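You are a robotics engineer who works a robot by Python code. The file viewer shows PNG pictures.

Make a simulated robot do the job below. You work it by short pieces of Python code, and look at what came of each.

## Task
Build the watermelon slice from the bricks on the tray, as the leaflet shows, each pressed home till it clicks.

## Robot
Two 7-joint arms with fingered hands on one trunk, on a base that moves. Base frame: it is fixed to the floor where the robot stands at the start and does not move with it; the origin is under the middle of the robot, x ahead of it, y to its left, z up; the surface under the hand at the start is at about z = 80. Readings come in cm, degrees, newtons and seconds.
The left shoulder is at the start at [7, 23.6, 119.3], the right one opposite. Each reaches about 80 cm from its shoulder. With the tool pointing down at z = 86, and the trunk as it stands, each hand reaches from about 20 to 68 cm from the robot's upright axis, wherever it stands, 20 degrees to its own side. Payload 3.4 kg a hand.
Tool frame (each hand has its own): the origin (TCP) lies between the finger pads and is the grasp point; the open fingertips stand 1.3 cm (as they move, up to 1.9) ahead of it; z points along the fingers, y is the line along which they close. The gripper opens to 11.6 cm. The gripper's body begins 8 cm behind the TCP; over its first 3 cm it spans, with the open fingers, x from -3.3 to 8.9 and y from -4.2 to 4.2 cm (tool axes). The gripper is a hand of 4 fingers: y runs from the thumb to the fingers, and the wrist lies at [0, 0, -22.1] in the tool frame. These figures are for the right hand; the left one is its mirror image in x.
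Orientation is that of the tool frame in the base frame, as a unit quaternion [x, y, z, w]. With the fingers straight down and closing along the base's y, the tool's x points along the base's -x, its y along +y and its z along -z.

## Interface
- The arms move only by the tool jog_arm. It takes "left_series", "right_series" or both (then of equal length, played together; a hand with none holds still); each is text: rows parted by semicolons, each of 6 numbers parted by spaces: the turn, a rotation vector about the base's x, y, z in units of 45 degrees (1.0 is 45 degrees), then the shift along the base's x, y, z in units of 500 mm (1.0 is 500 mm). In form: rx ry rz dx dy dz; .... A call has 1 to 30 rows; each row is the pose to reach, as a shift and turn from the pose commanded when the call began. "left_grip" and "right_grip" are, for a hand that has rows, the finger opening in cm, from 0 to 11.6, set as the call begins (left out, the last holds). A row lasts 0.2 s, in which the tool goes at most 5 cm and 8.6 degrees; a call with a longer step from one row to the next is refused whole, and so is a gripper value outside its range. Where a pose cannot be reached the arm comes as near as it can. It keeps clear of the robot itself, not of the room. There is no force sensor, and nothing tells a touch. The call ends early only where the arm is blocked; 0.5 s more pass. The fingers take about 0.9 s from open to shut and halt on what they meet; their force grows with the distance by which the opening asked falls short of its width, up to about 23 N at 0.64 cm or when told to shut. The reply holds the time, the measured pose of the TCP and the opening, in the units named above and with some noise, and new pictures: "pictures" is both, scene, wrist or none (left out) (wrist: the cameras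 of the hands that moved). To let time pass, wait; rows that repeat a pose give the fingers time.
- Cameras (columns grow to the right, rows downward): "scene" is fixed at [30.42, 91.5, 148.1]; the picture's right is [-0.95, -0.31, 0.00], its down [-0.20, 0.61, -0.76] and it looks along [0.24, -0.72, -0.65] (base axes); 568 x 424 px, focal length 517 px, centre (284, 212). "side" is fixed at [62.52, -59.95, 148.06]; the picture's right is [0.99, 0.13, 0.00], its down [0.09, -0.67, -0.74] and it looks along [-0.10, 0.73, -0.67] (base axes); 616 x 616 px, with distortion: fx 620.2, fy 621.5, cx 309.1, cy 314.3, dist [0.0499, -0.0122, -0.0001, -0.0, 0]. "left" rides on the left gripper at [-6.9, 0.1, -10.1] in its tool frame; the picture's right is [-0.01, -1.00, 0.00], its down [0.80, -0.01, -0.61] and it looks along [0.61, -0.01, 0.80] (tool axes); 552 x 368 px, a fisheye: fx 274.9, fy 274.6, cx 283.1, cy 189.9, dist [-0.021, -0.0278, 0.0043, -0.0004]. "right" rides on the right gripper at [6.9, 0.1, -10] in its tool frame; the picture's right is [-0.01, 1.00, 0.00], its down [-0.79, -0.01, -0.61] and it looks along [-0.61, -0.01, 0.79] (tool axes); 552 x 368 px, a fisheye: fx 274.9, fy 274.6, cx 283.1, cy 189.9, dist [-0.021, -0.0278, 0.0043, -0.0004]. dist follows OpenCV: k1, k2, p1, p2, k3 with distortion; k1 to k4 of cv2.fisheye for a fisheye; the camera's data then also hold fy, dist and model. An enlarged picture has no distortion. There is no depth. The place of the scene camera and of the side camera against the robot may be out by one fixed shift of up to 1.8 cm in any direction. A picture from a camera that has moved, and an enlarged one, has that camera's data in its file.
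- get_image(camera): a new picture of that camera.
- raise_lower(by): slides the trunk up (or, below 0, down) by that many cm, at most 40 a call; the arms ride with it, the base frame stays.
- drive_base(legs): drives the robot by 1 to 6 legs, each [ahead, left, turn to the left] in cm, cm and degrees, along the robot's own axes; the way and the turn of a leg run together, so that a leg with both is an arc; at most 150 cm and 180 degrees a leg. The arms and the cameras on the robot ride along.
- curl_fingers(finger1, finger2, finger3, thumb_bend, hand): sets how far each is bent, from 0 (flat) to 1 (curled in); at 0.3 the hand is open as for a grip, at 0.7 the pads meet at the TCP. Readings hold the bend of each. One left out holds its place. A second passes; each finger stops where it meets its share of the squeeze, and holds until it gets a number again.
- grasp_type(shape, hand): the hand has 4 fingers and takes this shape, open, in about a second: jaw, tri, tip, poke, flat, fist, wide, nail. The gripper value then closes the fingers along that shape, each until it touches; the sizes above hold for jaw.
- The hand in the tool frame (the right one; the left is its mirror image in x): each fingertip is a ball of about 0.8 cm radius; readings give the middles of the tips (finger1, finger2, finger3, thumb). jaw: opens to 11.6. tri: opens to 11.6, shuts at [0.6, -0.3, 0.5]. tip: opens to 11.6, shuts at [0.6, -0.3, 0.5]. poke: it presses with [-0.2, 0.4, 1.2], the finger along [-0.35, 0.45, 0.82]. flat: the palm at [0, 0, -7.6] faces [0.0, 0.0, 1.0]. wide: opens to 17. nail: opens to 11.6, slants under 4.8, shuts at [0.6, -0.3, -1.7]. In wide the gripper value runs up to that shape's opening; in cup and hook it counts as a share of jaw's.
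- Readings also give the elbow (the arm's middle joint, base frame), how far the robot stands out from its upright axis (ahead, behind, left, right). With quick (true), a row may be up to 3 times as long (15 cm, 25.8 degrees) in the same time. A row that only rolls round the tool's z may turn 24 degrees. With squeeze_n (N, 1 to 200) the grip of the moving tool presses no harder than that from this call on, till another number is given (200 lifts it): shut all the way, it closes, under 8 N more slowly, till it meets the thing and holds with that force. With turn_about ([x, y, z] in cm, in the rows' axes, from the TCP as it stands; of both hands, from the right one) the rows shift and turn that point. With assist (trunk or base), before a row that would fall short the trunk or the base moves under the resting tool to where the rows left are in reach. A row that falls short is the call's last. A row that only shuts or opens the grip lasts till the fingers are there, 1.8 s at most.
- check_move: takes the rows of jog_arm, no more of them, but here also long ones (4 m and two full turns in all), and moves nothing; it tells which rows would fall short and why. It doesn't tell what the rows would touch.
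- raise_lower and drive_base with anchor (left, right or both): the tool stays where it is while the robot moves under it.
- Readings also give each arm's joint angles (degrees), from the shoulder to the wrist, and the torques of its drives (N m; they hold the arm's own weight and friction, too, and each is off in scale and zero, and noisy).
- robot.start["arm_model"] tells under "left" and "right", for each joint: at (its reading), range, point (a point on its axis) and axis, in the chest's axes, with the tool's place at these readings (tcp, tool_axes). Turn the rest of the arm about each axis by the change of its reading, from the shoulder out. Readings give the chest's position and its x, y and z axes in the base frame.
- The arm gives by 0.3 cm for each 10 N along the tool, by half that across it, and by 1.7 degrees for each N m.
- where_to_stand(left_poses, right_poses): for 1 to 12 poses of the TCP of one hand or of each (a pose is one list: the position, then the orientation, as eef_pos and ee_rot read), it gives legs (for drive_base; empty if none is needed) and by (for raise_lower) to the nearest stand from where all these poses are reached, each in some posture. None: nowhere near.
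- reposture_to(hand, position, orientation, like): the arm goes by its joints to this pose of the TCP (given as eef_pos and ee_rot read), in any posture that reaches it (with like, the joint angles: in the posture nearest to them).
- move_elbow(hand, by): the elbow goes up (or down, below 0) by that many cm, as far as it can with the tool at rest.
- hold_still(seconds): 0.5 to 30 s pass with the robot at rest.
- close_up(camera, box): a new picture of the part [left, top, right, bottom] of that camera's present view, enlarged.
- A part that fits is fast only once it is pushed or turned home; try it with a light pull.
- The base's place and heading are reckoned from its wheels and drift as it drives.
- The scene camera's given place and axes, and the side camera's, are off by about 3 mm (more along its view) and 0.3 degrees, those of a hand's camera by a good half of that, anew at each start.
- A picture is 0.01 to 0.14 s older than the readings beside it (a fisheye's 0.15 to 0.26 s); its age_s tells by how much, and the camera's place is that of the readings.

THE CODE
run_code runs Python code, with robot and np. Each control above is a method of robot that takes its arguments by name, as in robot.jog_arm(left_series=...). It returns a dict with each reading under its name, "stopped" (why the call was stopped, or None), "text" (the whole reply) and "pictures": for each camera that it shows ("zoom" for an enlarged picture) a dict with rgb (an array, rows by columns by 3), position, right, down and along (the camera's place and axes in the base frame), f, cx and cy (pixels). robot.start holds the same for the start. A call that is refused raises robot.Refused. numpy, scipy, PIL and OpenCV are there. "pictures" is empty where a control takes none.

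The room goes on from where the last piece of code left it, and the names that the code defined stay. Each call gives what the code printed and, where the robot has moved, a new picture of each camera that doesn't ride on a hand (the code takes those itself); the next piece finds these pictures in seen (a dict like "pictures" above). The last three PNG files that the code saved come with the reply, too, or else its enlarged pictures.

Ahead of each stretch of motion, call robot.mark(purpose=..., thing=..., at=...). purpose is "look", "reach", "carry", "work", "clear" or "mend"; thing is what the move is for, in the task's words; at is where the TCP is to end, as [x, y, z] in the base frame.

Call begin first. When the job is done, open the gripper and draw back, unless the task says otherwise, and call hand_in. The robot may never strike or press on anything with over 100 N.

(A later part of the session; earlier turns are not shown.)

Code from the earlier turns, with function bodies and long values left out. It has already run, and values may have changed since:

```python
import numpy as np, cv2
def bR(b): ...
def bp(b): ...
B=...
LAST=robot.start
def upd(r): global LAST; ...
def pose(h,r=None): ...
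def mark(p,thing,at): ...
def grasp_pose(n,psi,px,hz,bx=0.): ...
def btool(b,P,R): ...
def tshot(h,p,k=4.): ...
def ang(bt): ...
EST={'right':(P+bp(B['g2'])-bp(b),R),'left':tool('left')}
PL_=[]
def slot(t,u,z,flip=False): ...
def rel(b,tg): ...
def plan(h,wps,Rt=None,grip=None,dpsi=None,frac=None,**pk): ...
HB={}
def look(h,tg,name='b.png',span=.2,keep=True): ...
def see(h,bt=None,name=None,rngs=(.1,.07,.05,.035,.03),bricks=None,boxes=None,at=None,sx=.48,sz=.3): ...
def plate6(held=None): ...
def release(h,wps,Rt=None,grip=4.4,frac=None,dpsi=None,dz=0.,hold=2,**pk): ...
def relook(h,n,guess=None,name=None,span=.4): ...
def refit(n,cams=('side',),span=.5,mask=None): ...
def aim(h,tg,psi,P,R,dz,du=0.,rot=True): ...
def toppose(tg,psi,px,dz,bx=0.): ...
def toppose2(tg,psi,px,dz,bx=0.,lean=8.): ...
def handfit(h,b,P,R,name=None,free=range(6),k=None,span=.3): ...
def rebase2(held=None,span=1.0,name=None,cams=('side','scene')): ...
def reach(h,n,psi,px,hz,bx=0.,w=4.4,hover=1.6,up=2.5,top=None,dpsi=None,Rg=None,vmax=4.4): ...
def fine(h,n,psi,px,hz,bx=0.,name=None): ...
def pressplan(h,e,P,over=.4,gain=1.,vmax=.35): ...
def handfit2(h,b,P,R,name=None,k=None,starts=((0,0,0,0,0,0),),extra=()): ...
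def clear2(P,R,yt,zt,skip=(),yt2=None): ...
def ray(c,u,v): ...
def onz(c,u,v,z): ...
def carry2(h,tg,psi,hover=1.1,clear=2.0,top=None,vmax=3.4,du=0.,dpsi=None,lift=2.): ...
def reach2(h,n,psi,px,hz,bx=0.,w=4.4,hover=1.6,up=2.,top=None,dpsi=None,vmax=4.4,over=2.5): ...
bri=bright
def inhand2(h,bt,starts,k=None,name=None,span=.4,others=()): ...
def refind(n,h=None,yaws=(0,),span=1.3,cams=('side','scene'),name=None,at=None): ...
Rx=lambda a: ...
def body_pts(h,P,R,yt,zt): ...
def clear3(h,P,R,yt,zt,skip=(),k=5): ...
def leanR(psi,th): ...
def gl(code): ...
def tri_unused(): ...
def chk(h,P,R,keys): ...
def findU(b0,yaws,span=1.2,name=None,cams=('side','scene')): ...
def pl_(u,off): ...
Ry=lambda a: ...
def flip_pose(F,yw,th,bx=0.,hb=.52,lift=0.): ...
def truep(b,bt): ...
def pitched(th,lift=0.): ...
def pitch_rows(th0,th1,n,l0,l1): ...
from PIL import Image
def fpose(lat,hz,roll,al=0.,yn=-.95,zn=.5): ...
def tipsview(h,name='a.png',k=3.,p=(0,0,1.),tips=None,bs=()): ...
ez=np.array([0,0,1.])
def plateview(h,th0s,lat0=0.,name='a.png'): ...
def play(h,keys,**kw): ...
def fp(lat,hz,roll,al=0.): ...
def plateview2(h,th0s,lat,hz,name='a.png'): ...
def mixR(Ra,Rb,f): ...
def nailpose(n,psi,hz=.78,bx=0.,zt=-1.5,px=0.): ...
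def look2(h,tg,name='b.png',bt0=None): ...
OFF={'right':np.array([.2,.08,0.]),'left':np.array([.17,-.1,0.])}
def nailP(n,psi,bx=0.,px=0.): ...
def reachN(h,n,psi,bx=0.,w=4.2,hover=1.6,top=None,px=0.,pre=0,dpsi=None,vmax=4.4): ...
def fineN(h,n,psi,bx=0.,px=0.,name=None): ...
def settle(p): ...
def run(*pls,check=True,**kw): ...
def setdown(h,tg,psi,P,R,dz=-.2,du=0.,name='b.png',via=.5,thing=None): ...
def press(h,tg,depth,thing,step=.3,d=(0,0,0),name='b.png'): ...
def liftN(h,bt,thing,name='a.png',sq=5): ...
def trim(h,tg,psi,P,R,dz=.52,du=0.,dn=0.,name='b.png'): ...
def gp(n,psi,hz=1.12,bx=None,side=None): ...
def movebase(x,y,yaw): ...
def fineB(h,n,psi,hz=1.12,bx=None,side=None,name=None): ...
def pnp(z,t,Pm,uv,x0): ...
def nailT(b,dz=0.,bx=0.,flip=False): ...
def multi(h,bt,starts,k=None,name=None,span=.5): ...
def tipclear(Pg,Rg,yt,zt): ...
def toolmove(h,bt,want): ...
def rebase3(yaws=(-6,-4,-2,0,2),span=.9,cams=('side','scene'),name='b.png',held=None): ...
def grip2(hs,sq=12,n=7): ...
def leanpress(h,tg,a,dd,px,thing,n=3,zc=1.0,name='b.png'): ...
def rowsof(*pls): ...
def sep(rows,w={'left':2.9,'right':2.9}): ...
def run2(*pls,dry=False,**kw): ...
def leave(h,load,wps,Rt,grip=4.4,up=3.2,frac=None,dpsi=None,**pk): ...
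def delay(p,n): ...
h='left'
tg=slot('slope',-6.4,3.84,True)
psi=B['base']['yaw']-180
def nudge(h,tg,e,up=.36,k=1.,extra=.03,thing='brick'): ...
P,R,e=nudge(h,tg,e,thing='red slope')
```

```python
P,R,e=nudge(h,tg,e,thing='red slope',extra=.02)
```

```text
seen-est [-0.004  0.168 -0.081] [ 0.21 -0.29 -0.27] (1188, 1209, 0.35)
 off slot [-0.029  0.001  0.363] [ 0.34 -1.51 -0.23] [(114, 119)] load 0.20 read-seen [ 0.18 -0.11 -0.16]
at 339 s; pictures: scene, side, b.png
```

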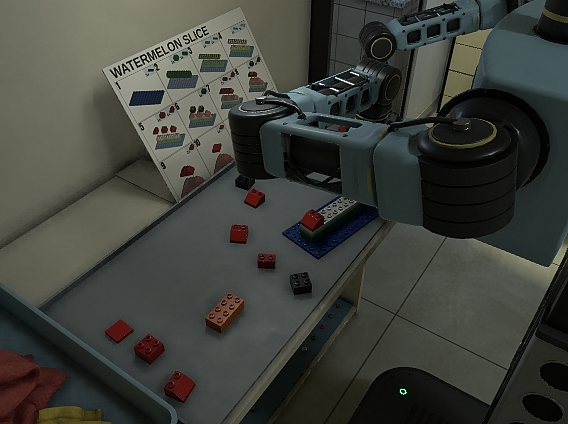

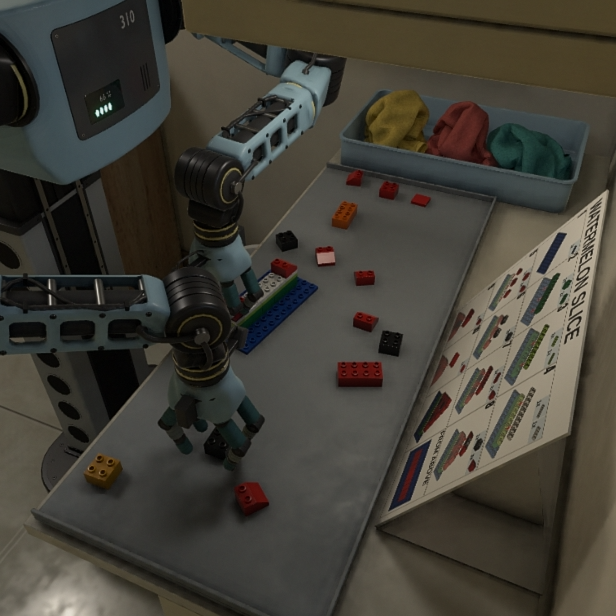

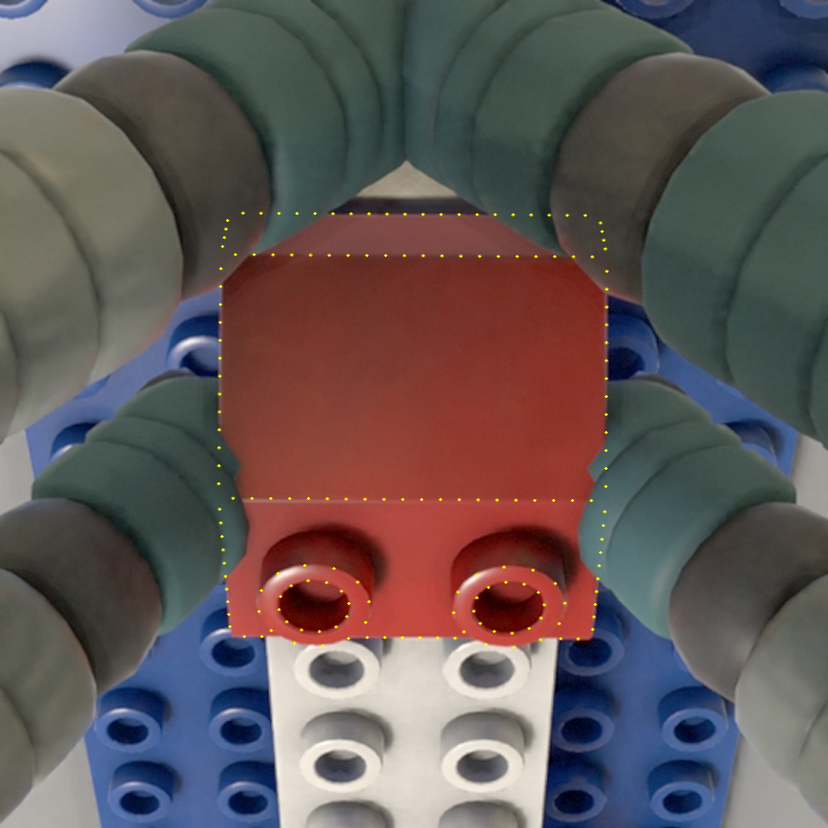

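```python
P,R,e=leanpress(h,tg,-3.,1.1,1.9,'red slope',n=4)
```

```text
[[-1.81, 0.7, 0.31], [1.87, 1.94, 0.41], [1.96, -1.54, 0.36], [-1.88, -0.43, 0.42]] [4.72, -1.72, 1.31, 0.7, 0.41, 1.29, 0.03]
 seen-est [ 0.089  0.091 -0.145] [ 0.06 -0.09 -0.33] (1165, 1191, 0.39)
 off slot [0.002 0.001 0.061] [ 0.35  0.24 -0.21] [(133, 144)] load 0.56 read-seen [ 0.08 -0.03 -0.09]
at 342 s; pictures: scene, side, b.png
```

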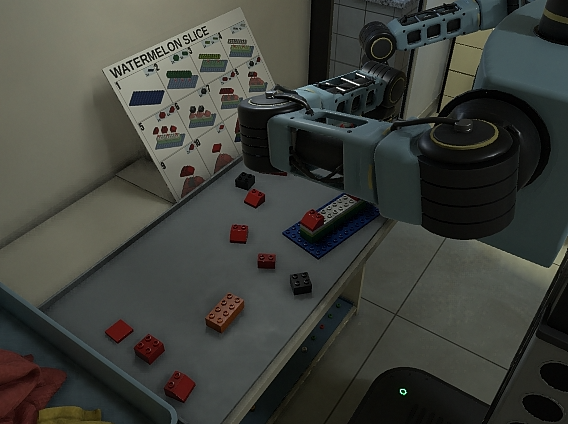

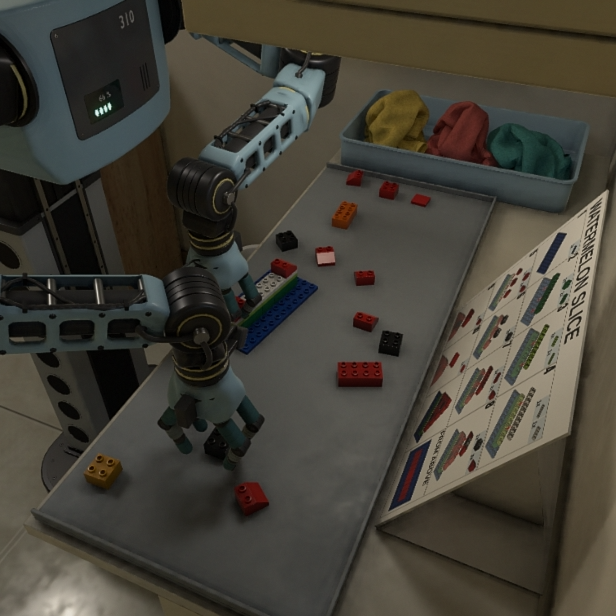

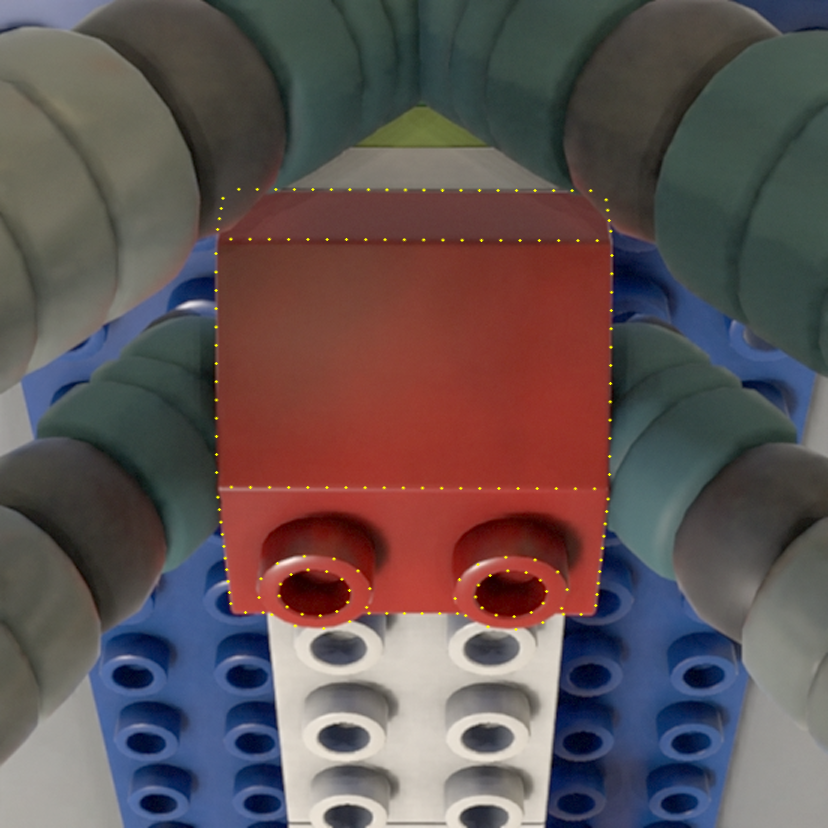

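```python
P_,R_=P,R; pt=R_.T@(bp(tg)+bR(tg)@[1.57,0,0]-P_); z=tshot('left',pt,6.); Image.fromarray(np.array(bri(z,1.8,1000))).save('a.png')
print(bp(btool(tg,P,R)))
```

```text
[1.578 0.135 1.084]
at 344 s; pictures: a.png
```

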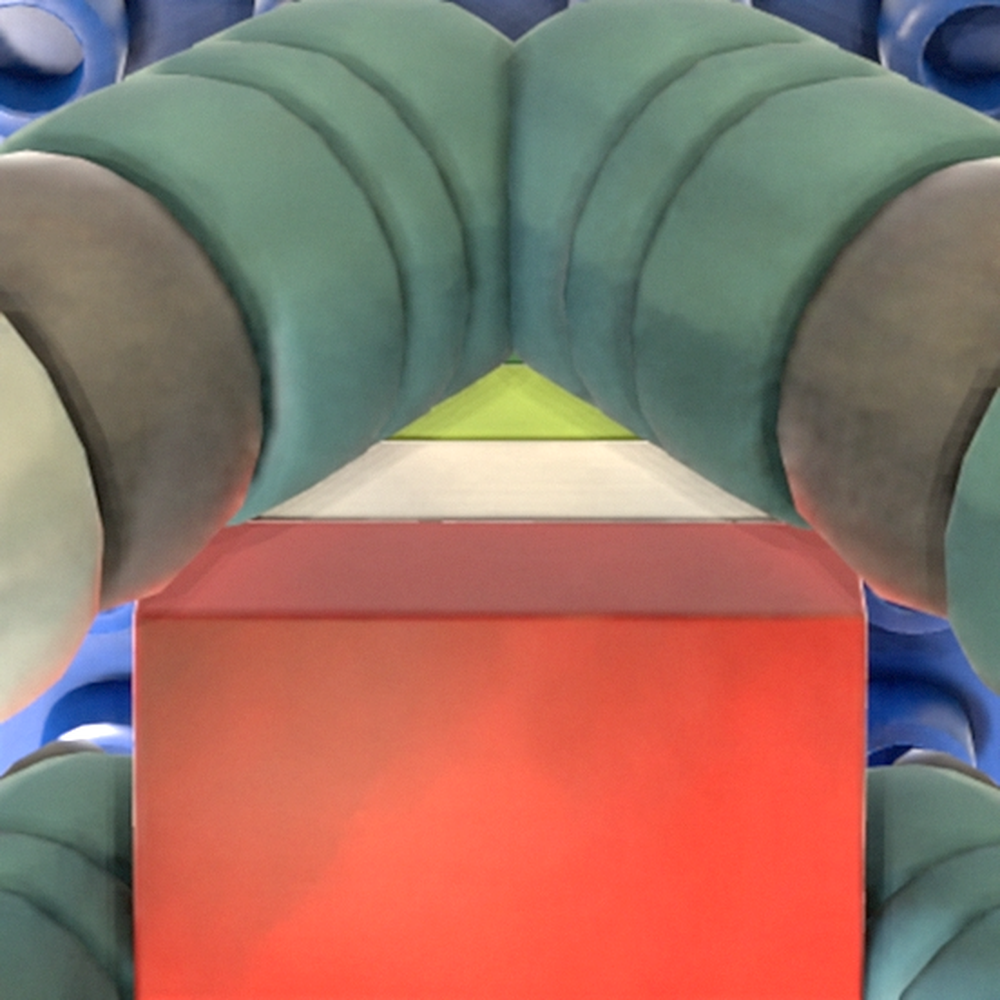

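```python
Pc,Rc=EST[h]; mark('clear','red slope',Pc+ez*3.3)
r=play(h,[(Pc+ez*d,Rc) for d in(.3,.65,1.6,2.8,3.3,3.3)],left_grip=4.4); print(r['left_fingertips'])
def seat(h,tg,name='b.png'):
    P,R=see(h,None,bricks=[B['base']]+[b for b in PL_ if np.linalg.norm(bp(b)-bp(tg))>.1]); b=handfit2(h,tg,P,R,name=name); print(' off slot',*rel(b,tg),b['q']); return P,R
EST[h]=(pose(h)[0]-OFF[h],Rc); P,R=seat(h,tg)
pt=R.T@(bp(tg)+bR(tg)@[1.57,0,0]-P); z=tshot('left',pt,6.); Image.fromarray(np.array(bri(z,1.5,1000))).save('a.png')
```

```text
[[-1.85, 2.93, 0.46], [1.96, 3.06, 0.42], [1.93, -3.02, 0.34], [-1.83, -2.98, 0.52]]
 seen-est [-0.04   0.213 -0.418] [-0.03 -0.02 -0.27] (2260, 2629, 0.34)
 off slot [-0.021 -0.005  0.005] [ 0.11 -0.12 -0.26] [(159, 172)]
at 346 s; pictures: scene, side, b.png, a.png
```

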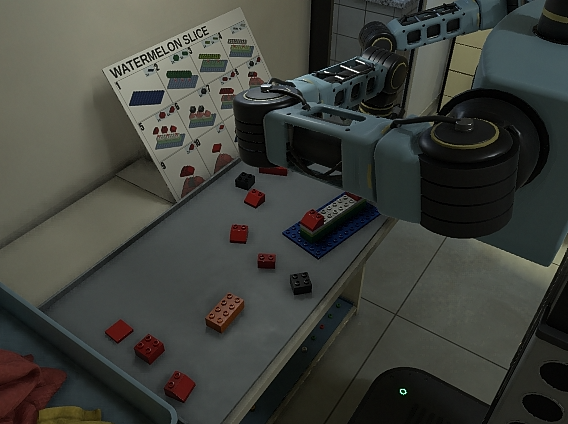

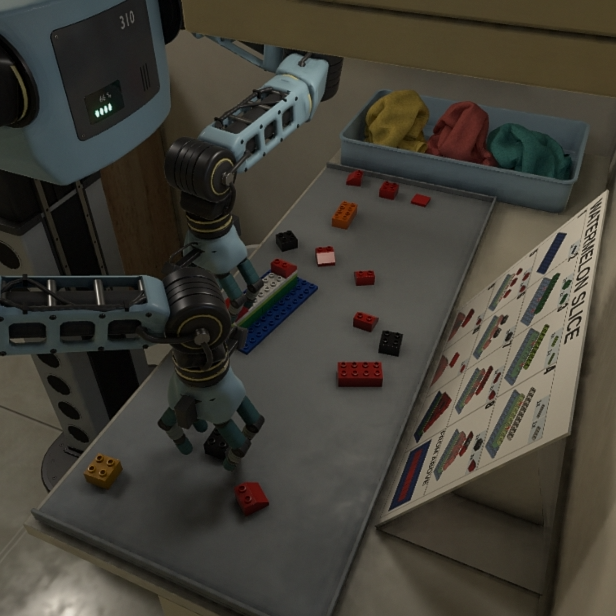

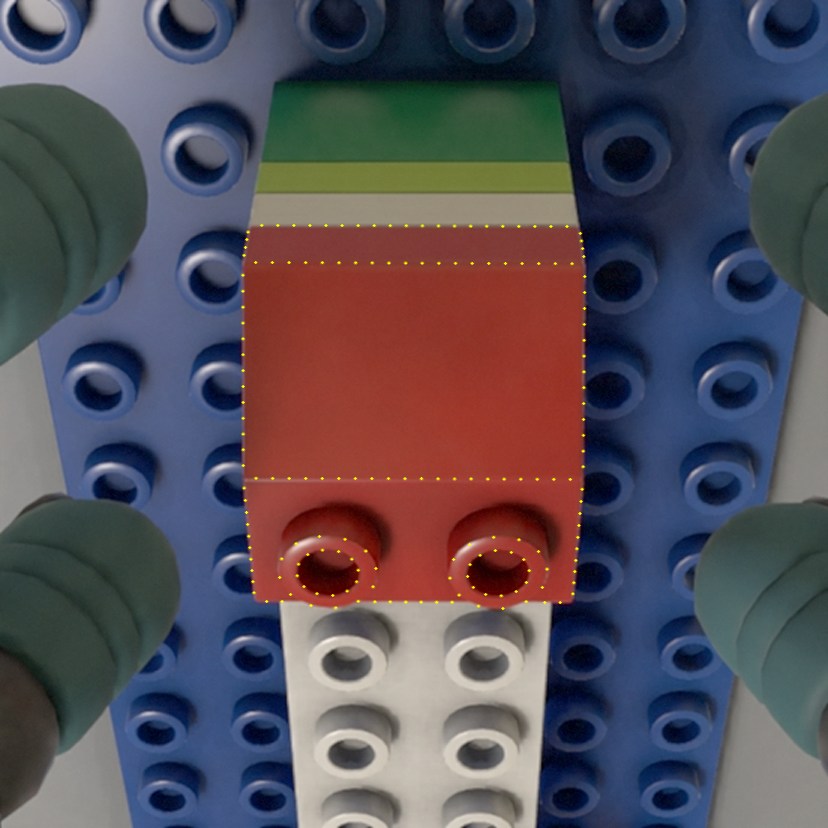

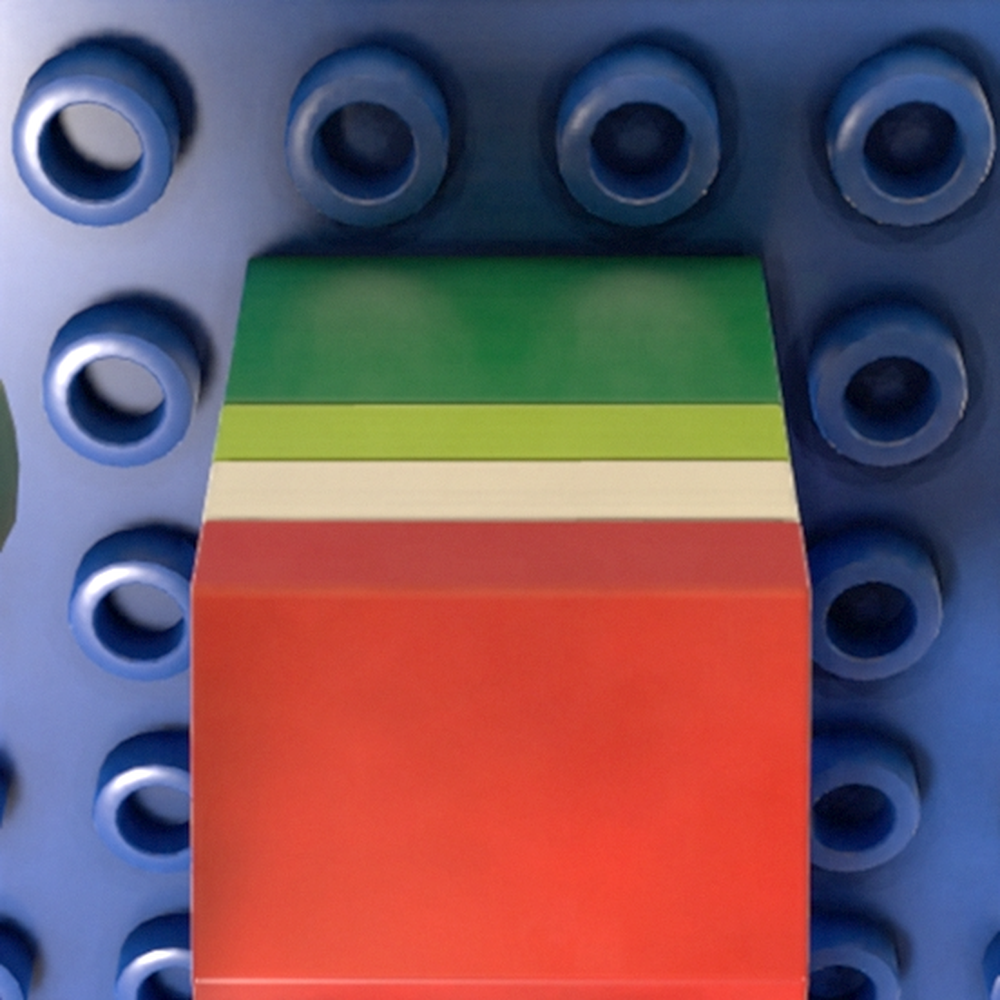

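```python
PL_.append(dict(tg)); B.pop('sD',None); EST['left']=(P,EST['left'][1])
refind('r2',span=.4)
psiL=B['r2']['yaw']-90; PgL,RgL=grasp_pose('r2',psiL,1.9,1.3); print(psiL,clear3('left',PgL,RgL,3.,.45,skip=('r2',)))
PgR,RgR=fineB('right','k1',B['k1']['yaw']-90,hz=1.3,side=1.9,name='a.png')
pl=settle(plan('left',[EST['left'][0]+[2,3,.6],np.r_[PgL[:2]-[.5,1.5],88.5],PgL+ez*1.6],RgL,frac=[.1,1,1]))
pr=plan('right',[PgR],RgR); pr['post']=9
mark('reach','red 2x2 brick',PgL); run2(pl,pr)
wantK=dict(t='b2',x=1.9,y=0.,z=1.8,R=np.diag([1.,-1,-1]),yaw=0.)
btR=inhand2('right',wantK,[(0,0,0)],span=.3,name='a.png')
PgL,RgL=fineB('left','r2',psiL,hz=1.3,side=1.9,name='b.png')
```

```text
r2 moved [0.01 0.   0.  ] -0.0 [(234, 239), (250, 252)]
-106.07364482367194 [('ti', (1.49, 'f')), ('sH', (1.69, 'f')), ('tray', (2.72, 'f')), ('or', (4.23, 'f')), ('rimL', (4.8, 'f'))]
 held [ 1.883 -0.394  3.56 ] [-0.39 -0.23  0.2 ] [(216, 220)]
 true-est [ 0.41 -0.11  0.2 ] [0.32 0.32 0.26] read [0.36 0.04 0.25]
left 15 rows t=349.3 sep 9.7 read-est [ 0.22 -0.1   0.04] [-0.09 -0.07 -0.03] w 4.45
right 15 rows t=349.3 sep 9.7 read-est [-0.03  0.2  -0.13] [ 0.02  0.16 -0.06] w 4.36
 held [1.783 0.192 1.7  ] [-0.36 -0.1  -0.24] [(214, 220)]
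  tips on brick [[0.12, -2.87, 1.19], [-3.73, -2.73, 1.09], [-3.69, 3.34, 1.27], [0.12, 3.18, 1.22]]
 held [ 1.945 -0.06   3.502] [ 0.    0.43 -0.11] [(210, 214)]
 true-est [ 0.05 -0.03  0.12] [-0.41  0.12 -0.11] read [ 0.22 -0.1   0.04]
at 349 s; pictures: scene, side, a.png, b.png
```

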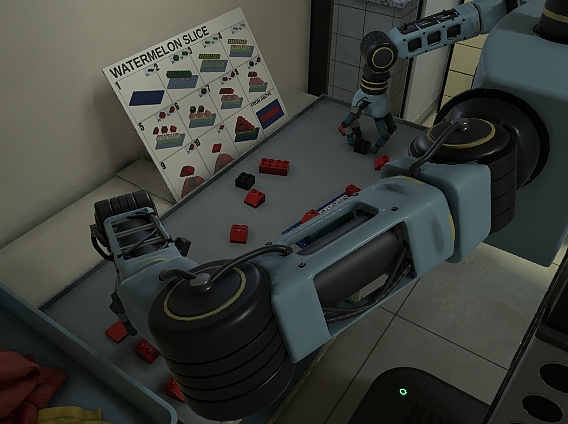

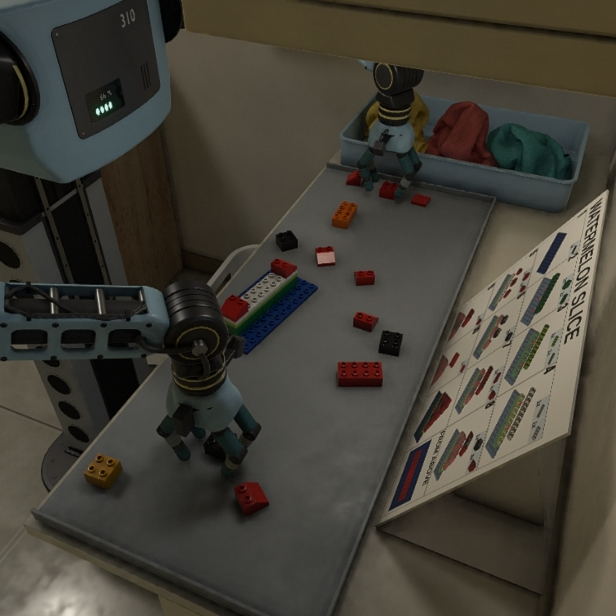

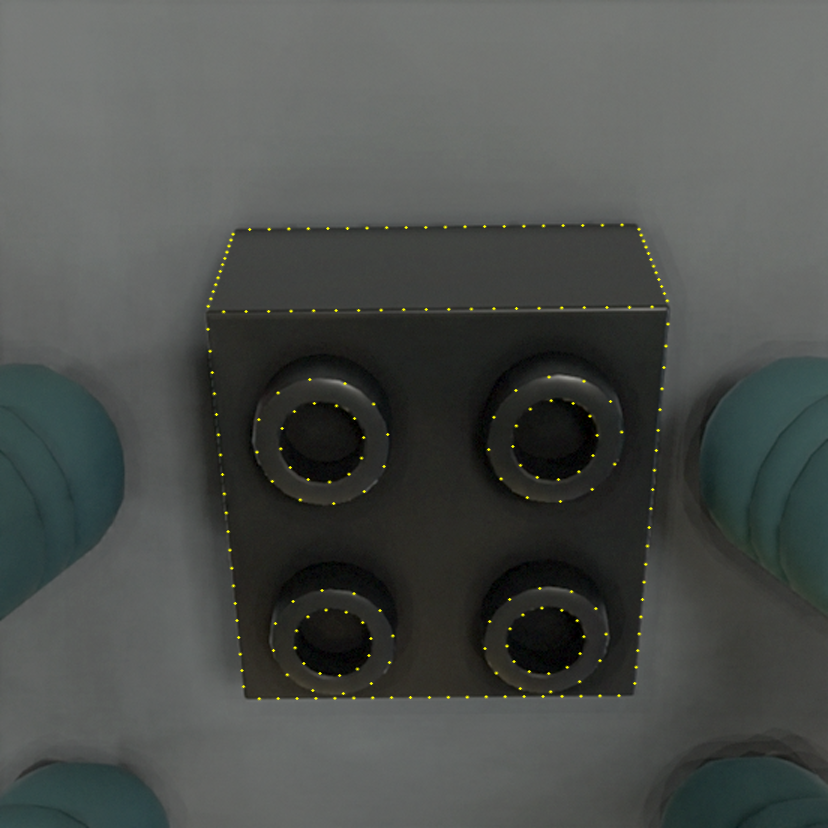

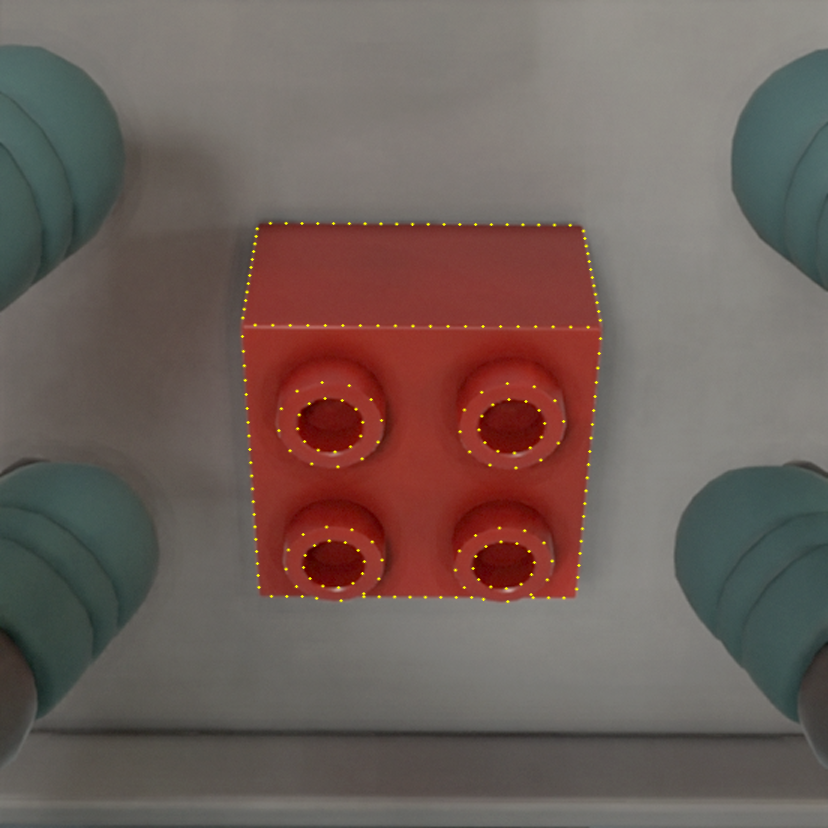

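```python
P_,R_=EST['right']; pr=plan('right',[P_+R_@[-.12,.12,-.18]],R_); pl=plan('left',[PgL+ez*.03],RgL,nmin=3)
run2(pl,pr,squeeze_n=12)
mark('reach','black 2x2 brick',EST['right'][0])
r=upd(robot.curl_fingers(finger1=.8,thumb_bend=.8,hand='right')); print(r['time_s'],r['right_fingertips'],[ (k,v) for k,v in r.items() if 'right' in k and ('bend' in k or 'curl' in k)])
mark('reach','red 2x2 brick',EST['left'][0])
grip2(['left'],n=2); print(LAST['right_fingertips'])
wantL=dict(t='b2',x=1.9,y=0.,z=1.8,R=np.diag([1.,-1,-1]),yaw=0.)
btR=inhand2('right',wantK,[(0,0,0)],span=.3,name='a.png'); btL=inhand2('left',wantL,[(0,0,0)],span=.3,name='b.png')
```

```text
left 3 rows t=350.4 sep 50.0 read-est [ 0.15 -0.12  0.01] [-0.18 -0.14 -0.13] w 4.45
right 3 rows t=350.4 sep 50.0 read-est [-0.17  0.13  0.  ] [ 0.02  0.16 -0.06] w 4.36
351.7 [[1.92, 2.78, 0.53], [-1.93, 2.93, 0.59], [-1.92, -3.14, 0.44], [1.94, -1.46, 0.3]] [('right_bend', [0.56, 0.55, 0.54, 0.63])]
left 357.1 0.62 [[-1.85, 0.53, 0.36], [1.96, 2.32, 0.49], [1.96, -2.03, 0.42], [-1.94, -0.43, 0.44]]
[[1.92, 2.78, 0.53], [-1.93, 2.93, 0.59], [-1.92, -3.14, 0.44], [1.94, -1.46, 0.3]]
 held [ 1.984 -0.41   1.677] [ 3.86  0.99 -0.85] [(58, 202)]
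  tips on brick [[-0.09, -3.1, 1.36], [-3.94, -3.2, 1.37], [-3.84, 2.87, 1.11], [-0.0, 1.14, 1.3]]
 held [1.956 0.087 1.869] [ 0.63  0.16 -0.08] [(168, 170)]
  tips on brick [[-3.8, -0.42, 1.52], [0.0, -2.22, 1.4], [0.01, 2.13, 1.43], [-3.89, 0.54, 1.43]]
at 358 s; pictures: scene, side, a.png, b.png
```

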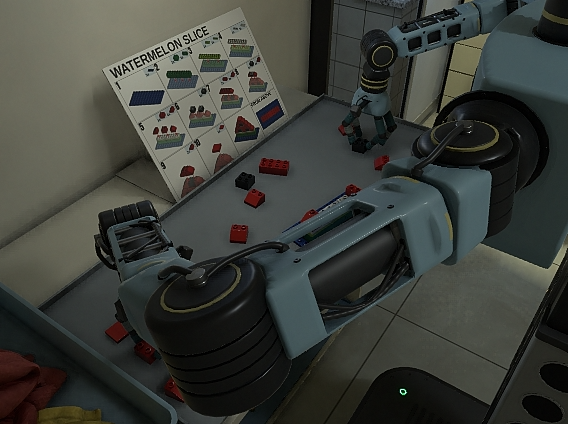

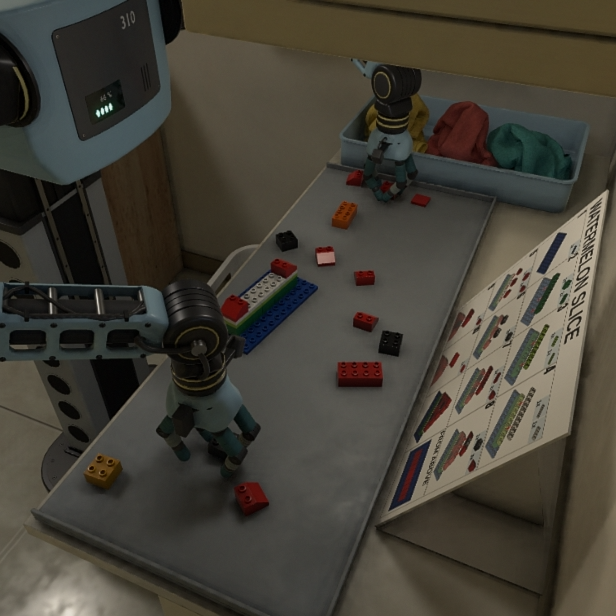

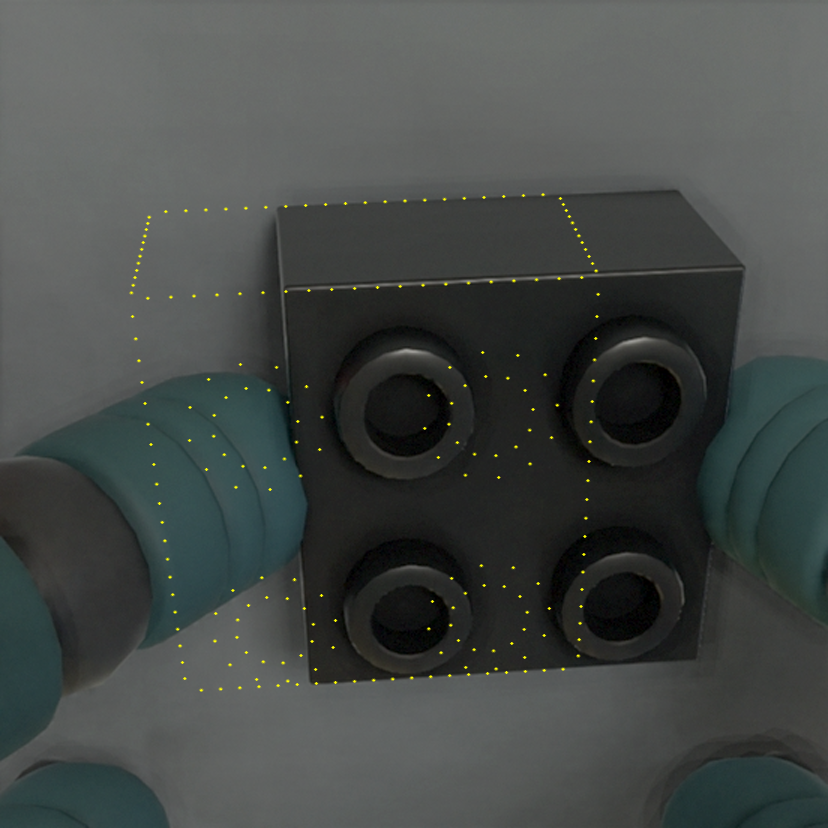

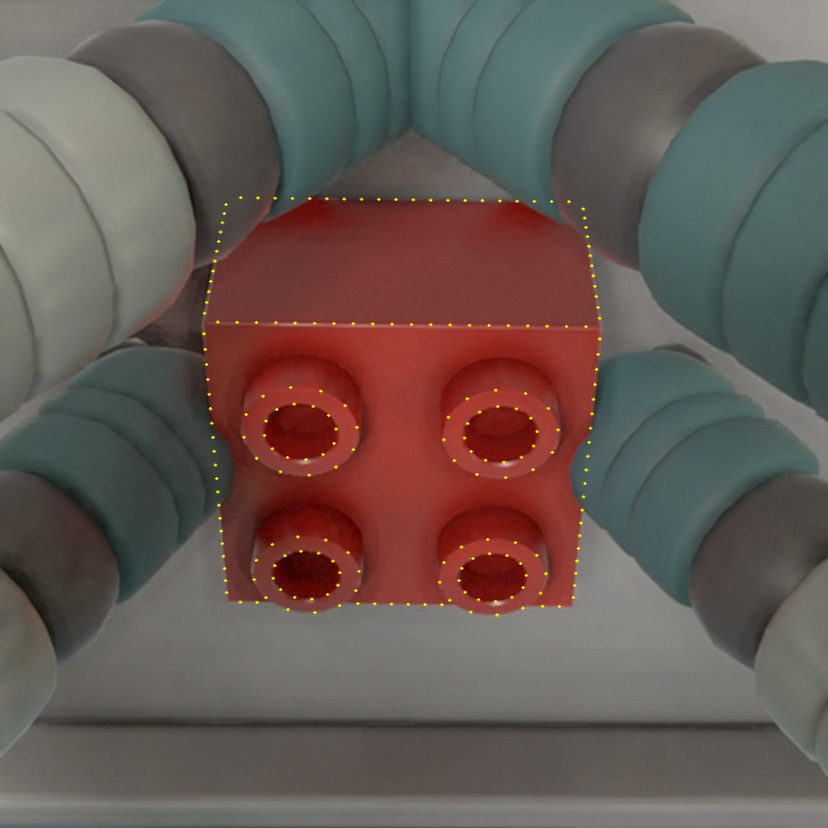

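```python
btR=inhand2('right',dict(wantK,y=.65),[(0,0,0)],span=.4,name='a.png')
h='left'; HB[h]=btL; HB['right']=btR; tg=slot('b2',0,3.84); psi=B['base']['yaw']-180
p=carry2(h,tg,psi,hover=.85,clear=1.,top=90.,vmax=4.4,du=.2); mark('carry','red 2x2 brick',p['end'][0])
run2(settle(p)); print(LAST['left_fingertips'])
P,R,e=look(h,tg); OFF[h]=pose(h)[0]-P
```

```text
held [1.979 0.527 1.76 ] [ 5.74  0.   -0.28] [(217, 225)]
  tips on brick [[-0.07, -2.12, 1.45], [-3.92, -2.25, 1.4], [-3.88, 3.8, 0.95], [-0.03, 2.12, 1.25]]
left 15 rows t=364.3 sep 12.6 read-est [ 0.08 -0.24  0.06] [ 0.22 -0.05 -0.1 ] w 0.61
[[-1.85, 0.53, 0.36], [1.85, 2.16, 0.55], [1.96, -2.03, 0.42], [-1.94, -0.43, 0.44]]
 held [1.922 0.093 1.837] [ 0.6   0.02 -0.03] [(162, 170)]
 seen-est [-0.141 -0.078  0.08 ] [ 0.09 -0.17 -0.19] (1209, 1227, 0.38)
 off slot [0.036 0.074 0.968] [-0.13 -0.02 -0.24]
at 364 s; pictures: scene, side, a.png, b.png
```

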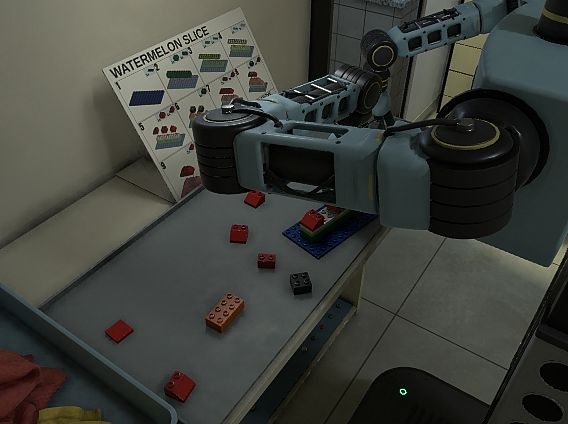

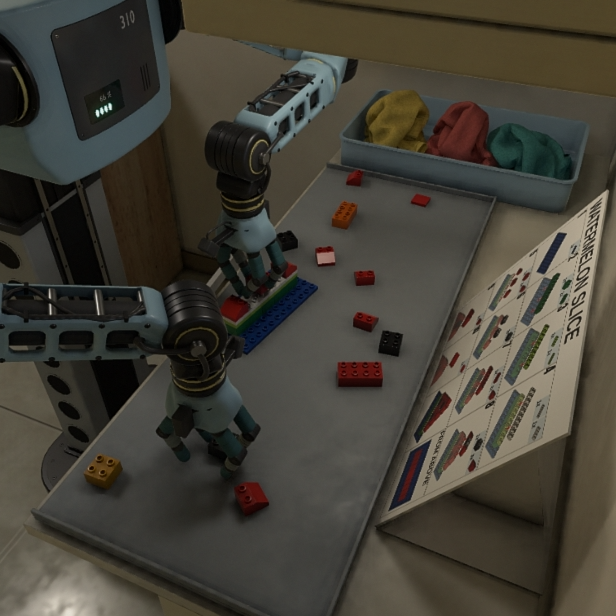

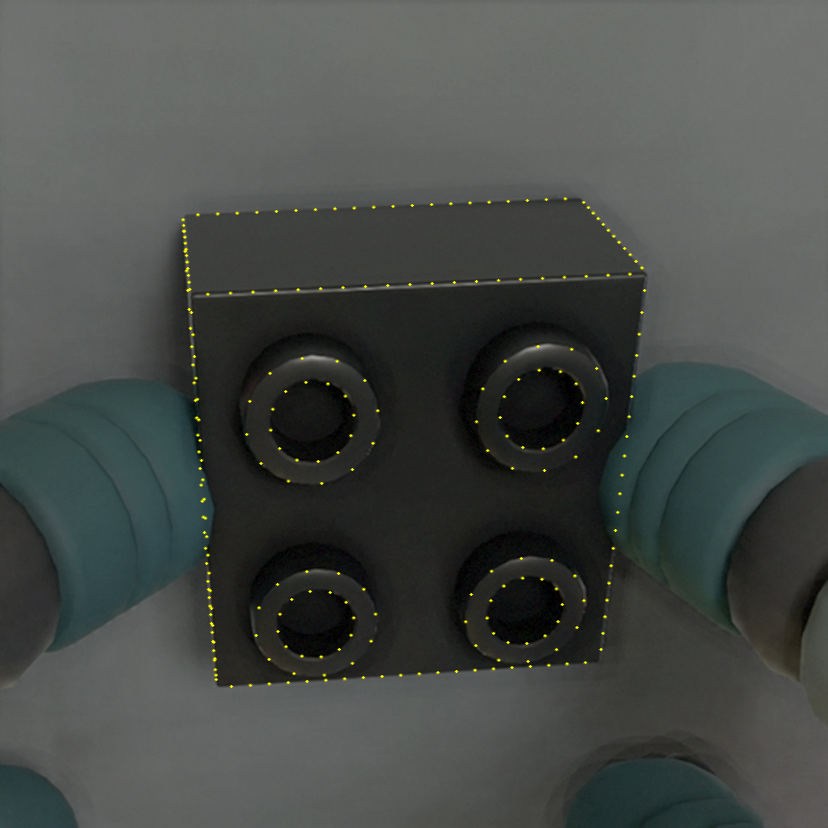

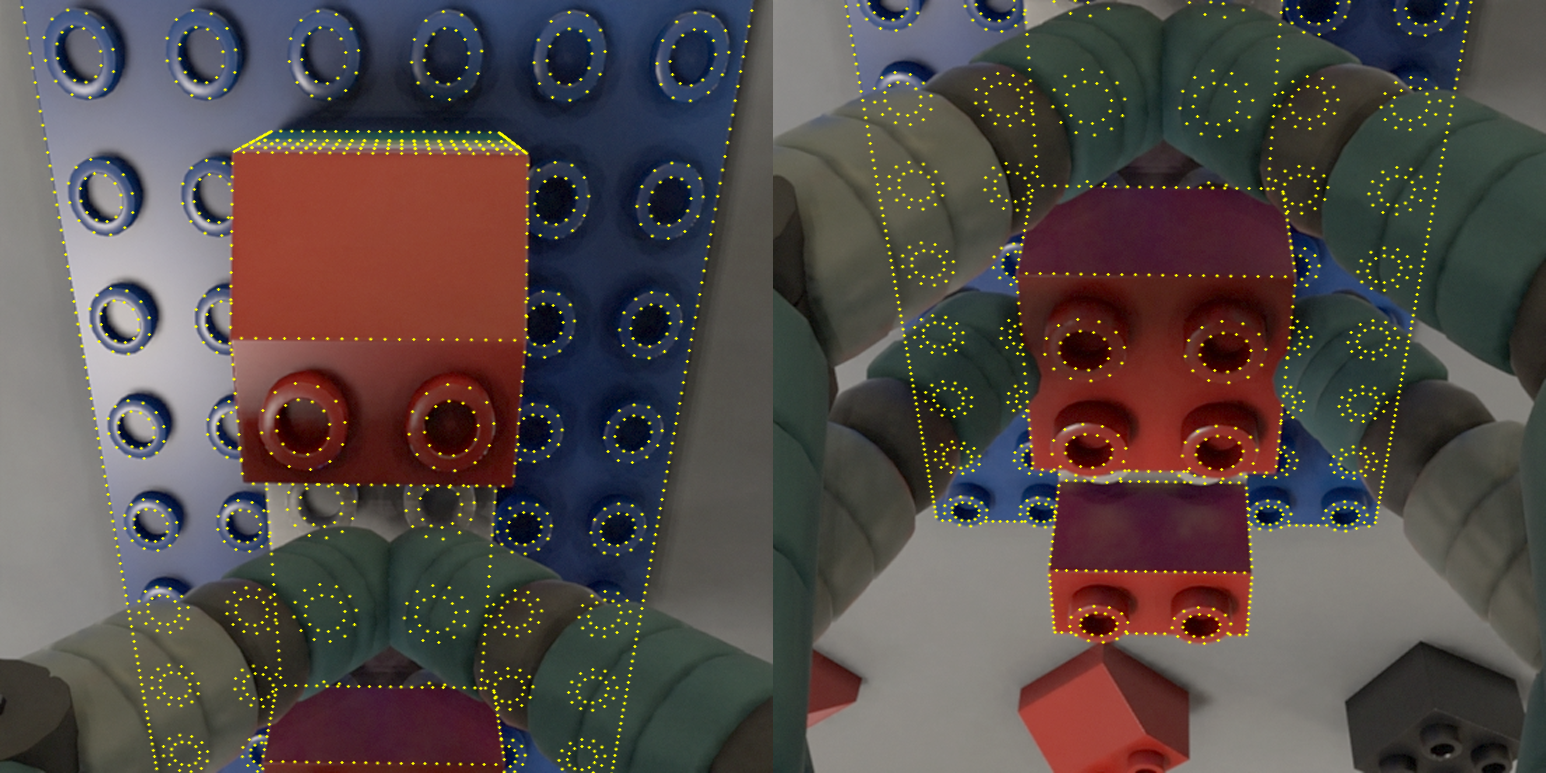

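```python
def shift(h,tg,e,dz,k=1.,du=0.,dn=0.,under=False,name='b.png',thing=None):
    """translation only, from the commanded pose: cancels the measured offset and goes to height dz"""
    Pc,Rc=EST[h]; Rb=bR(B['base']); d=Rb@np.array([-e[0][0]*k+du,-e[0][1]*k+dn,0]); dzz=dz-e[0][2]; n=max(2,int(np.ceil(abs(dzz)/.3)))
    if thing: mark('carry',thing,Pc+d+ez*dzz)
    play(h,[(Pc+d*min(1,(i+1)/max(1,n-1))+ez*dzz*(i+1)/n,Rc) for i in range(n)]+[(Pc+d+ez*dzz,Rc)])
    if under: return look2(h,tg,name=name)
    P,R,e=look(h,tg,name=name); OFF[h]=pose(h)[0]-P; return P,R,e
P,R,e=shift(h,tg,e,.54)
```

```text
held [1.921 0.094 1.836] [ 0.55  0.01 -0.04] [(163, 170)]
 seen-est [-0.085 -0.033  0.139] [ 0.12 -0.16 -0.2 ] (1224, 1234, 0.37)
 off slot [ 0.066 -0.029  0.601] [-0.17 -0.02 -0.24]
at 365 s; pictures: scene, side, b.png
```

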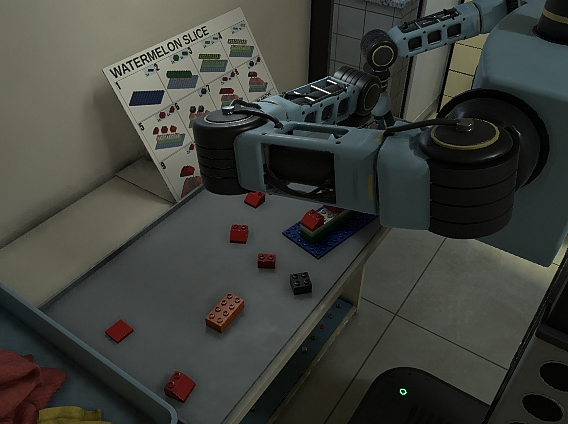

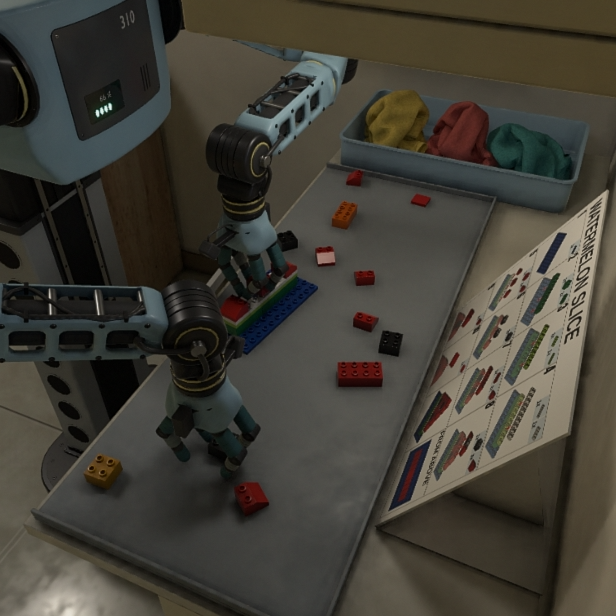

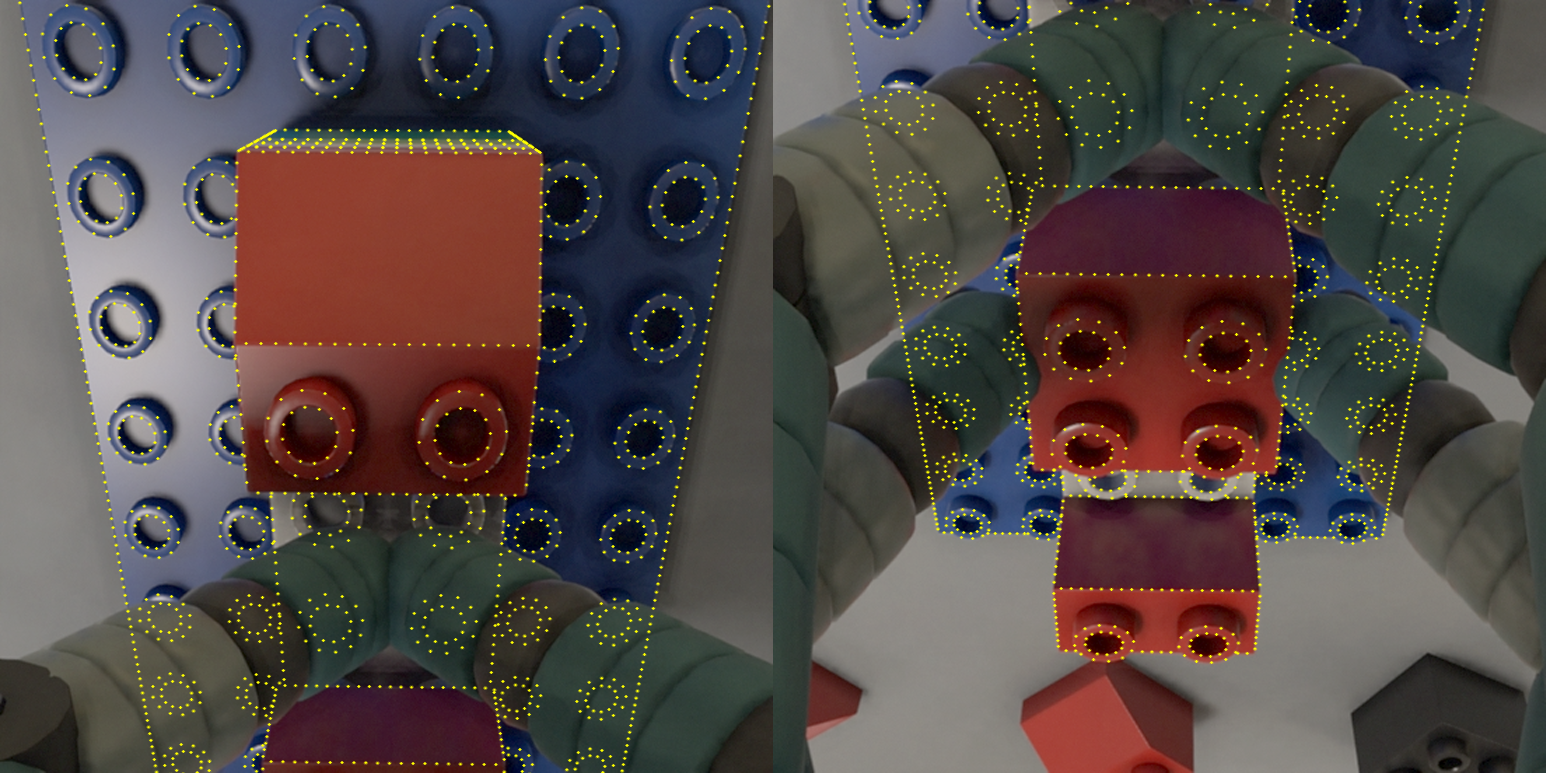

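```python
P,R,e=shift(h,tg,e,.12,du=-.03,under=True,thing='red 2x2 brick')
```

```text
seen-est [ 0.039 -0.033 -0.003] [ 0.1  -0.21 -0.19] (1234, 1248, 0.38)
 off slot [-0.031  0.     0.356] [ 0.13 -0.5  -0.15] [(163, 171)] load 0.30 read-seen [ 0.15 -0.05 -0.05]
at 368 s; pictures: scene, side, b.png
```

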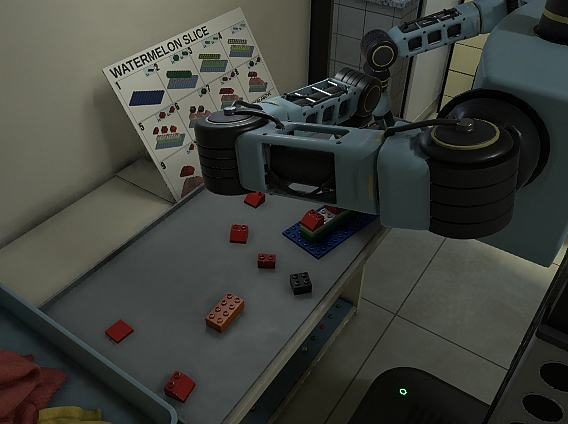

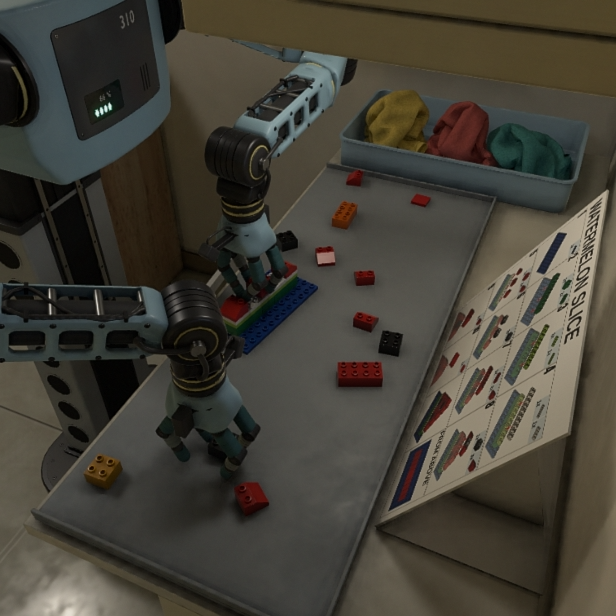

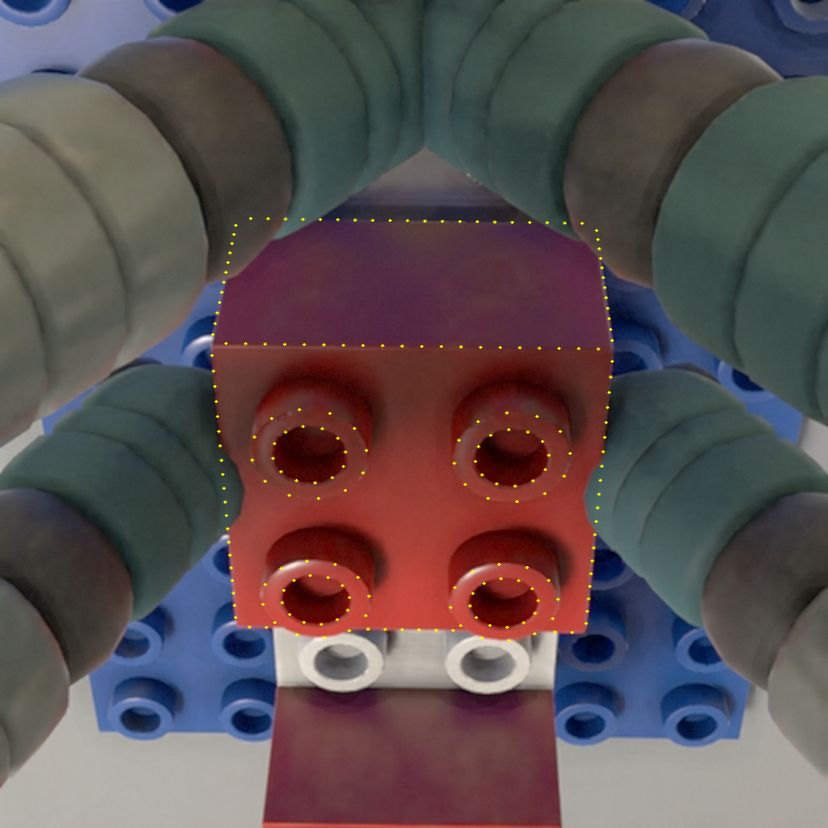

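```python
P,R,e=press(h,tg,.9,'red 2x2 brick',step=.3); print(bp(btool(tg,P,R)))
```

```text
tq [5.49, 0.36, 1.14, 0.16, 0.1, 0.41, -0.02] [[-1.85, 0.53, 0.36], [1.99, 2.23, 0.42], [1.84, -1.87, 0.41], [-1.94, -0.43, 0.44]]
 seen-est [ 0.108  0.04  -0.002] [ 0.3  -0.34 -0.17] (1215, 1226, 0.37)
 off slot [-0.032 -0.014  0.02 ] [-0.05  0.07 -0.11] [(166, 173)] load 0.81 read-seen [ 0.08 -0.12 -0.05]
[1.957 0.1   1.733]
at 369 s; pictures: scene, side, b.png
```

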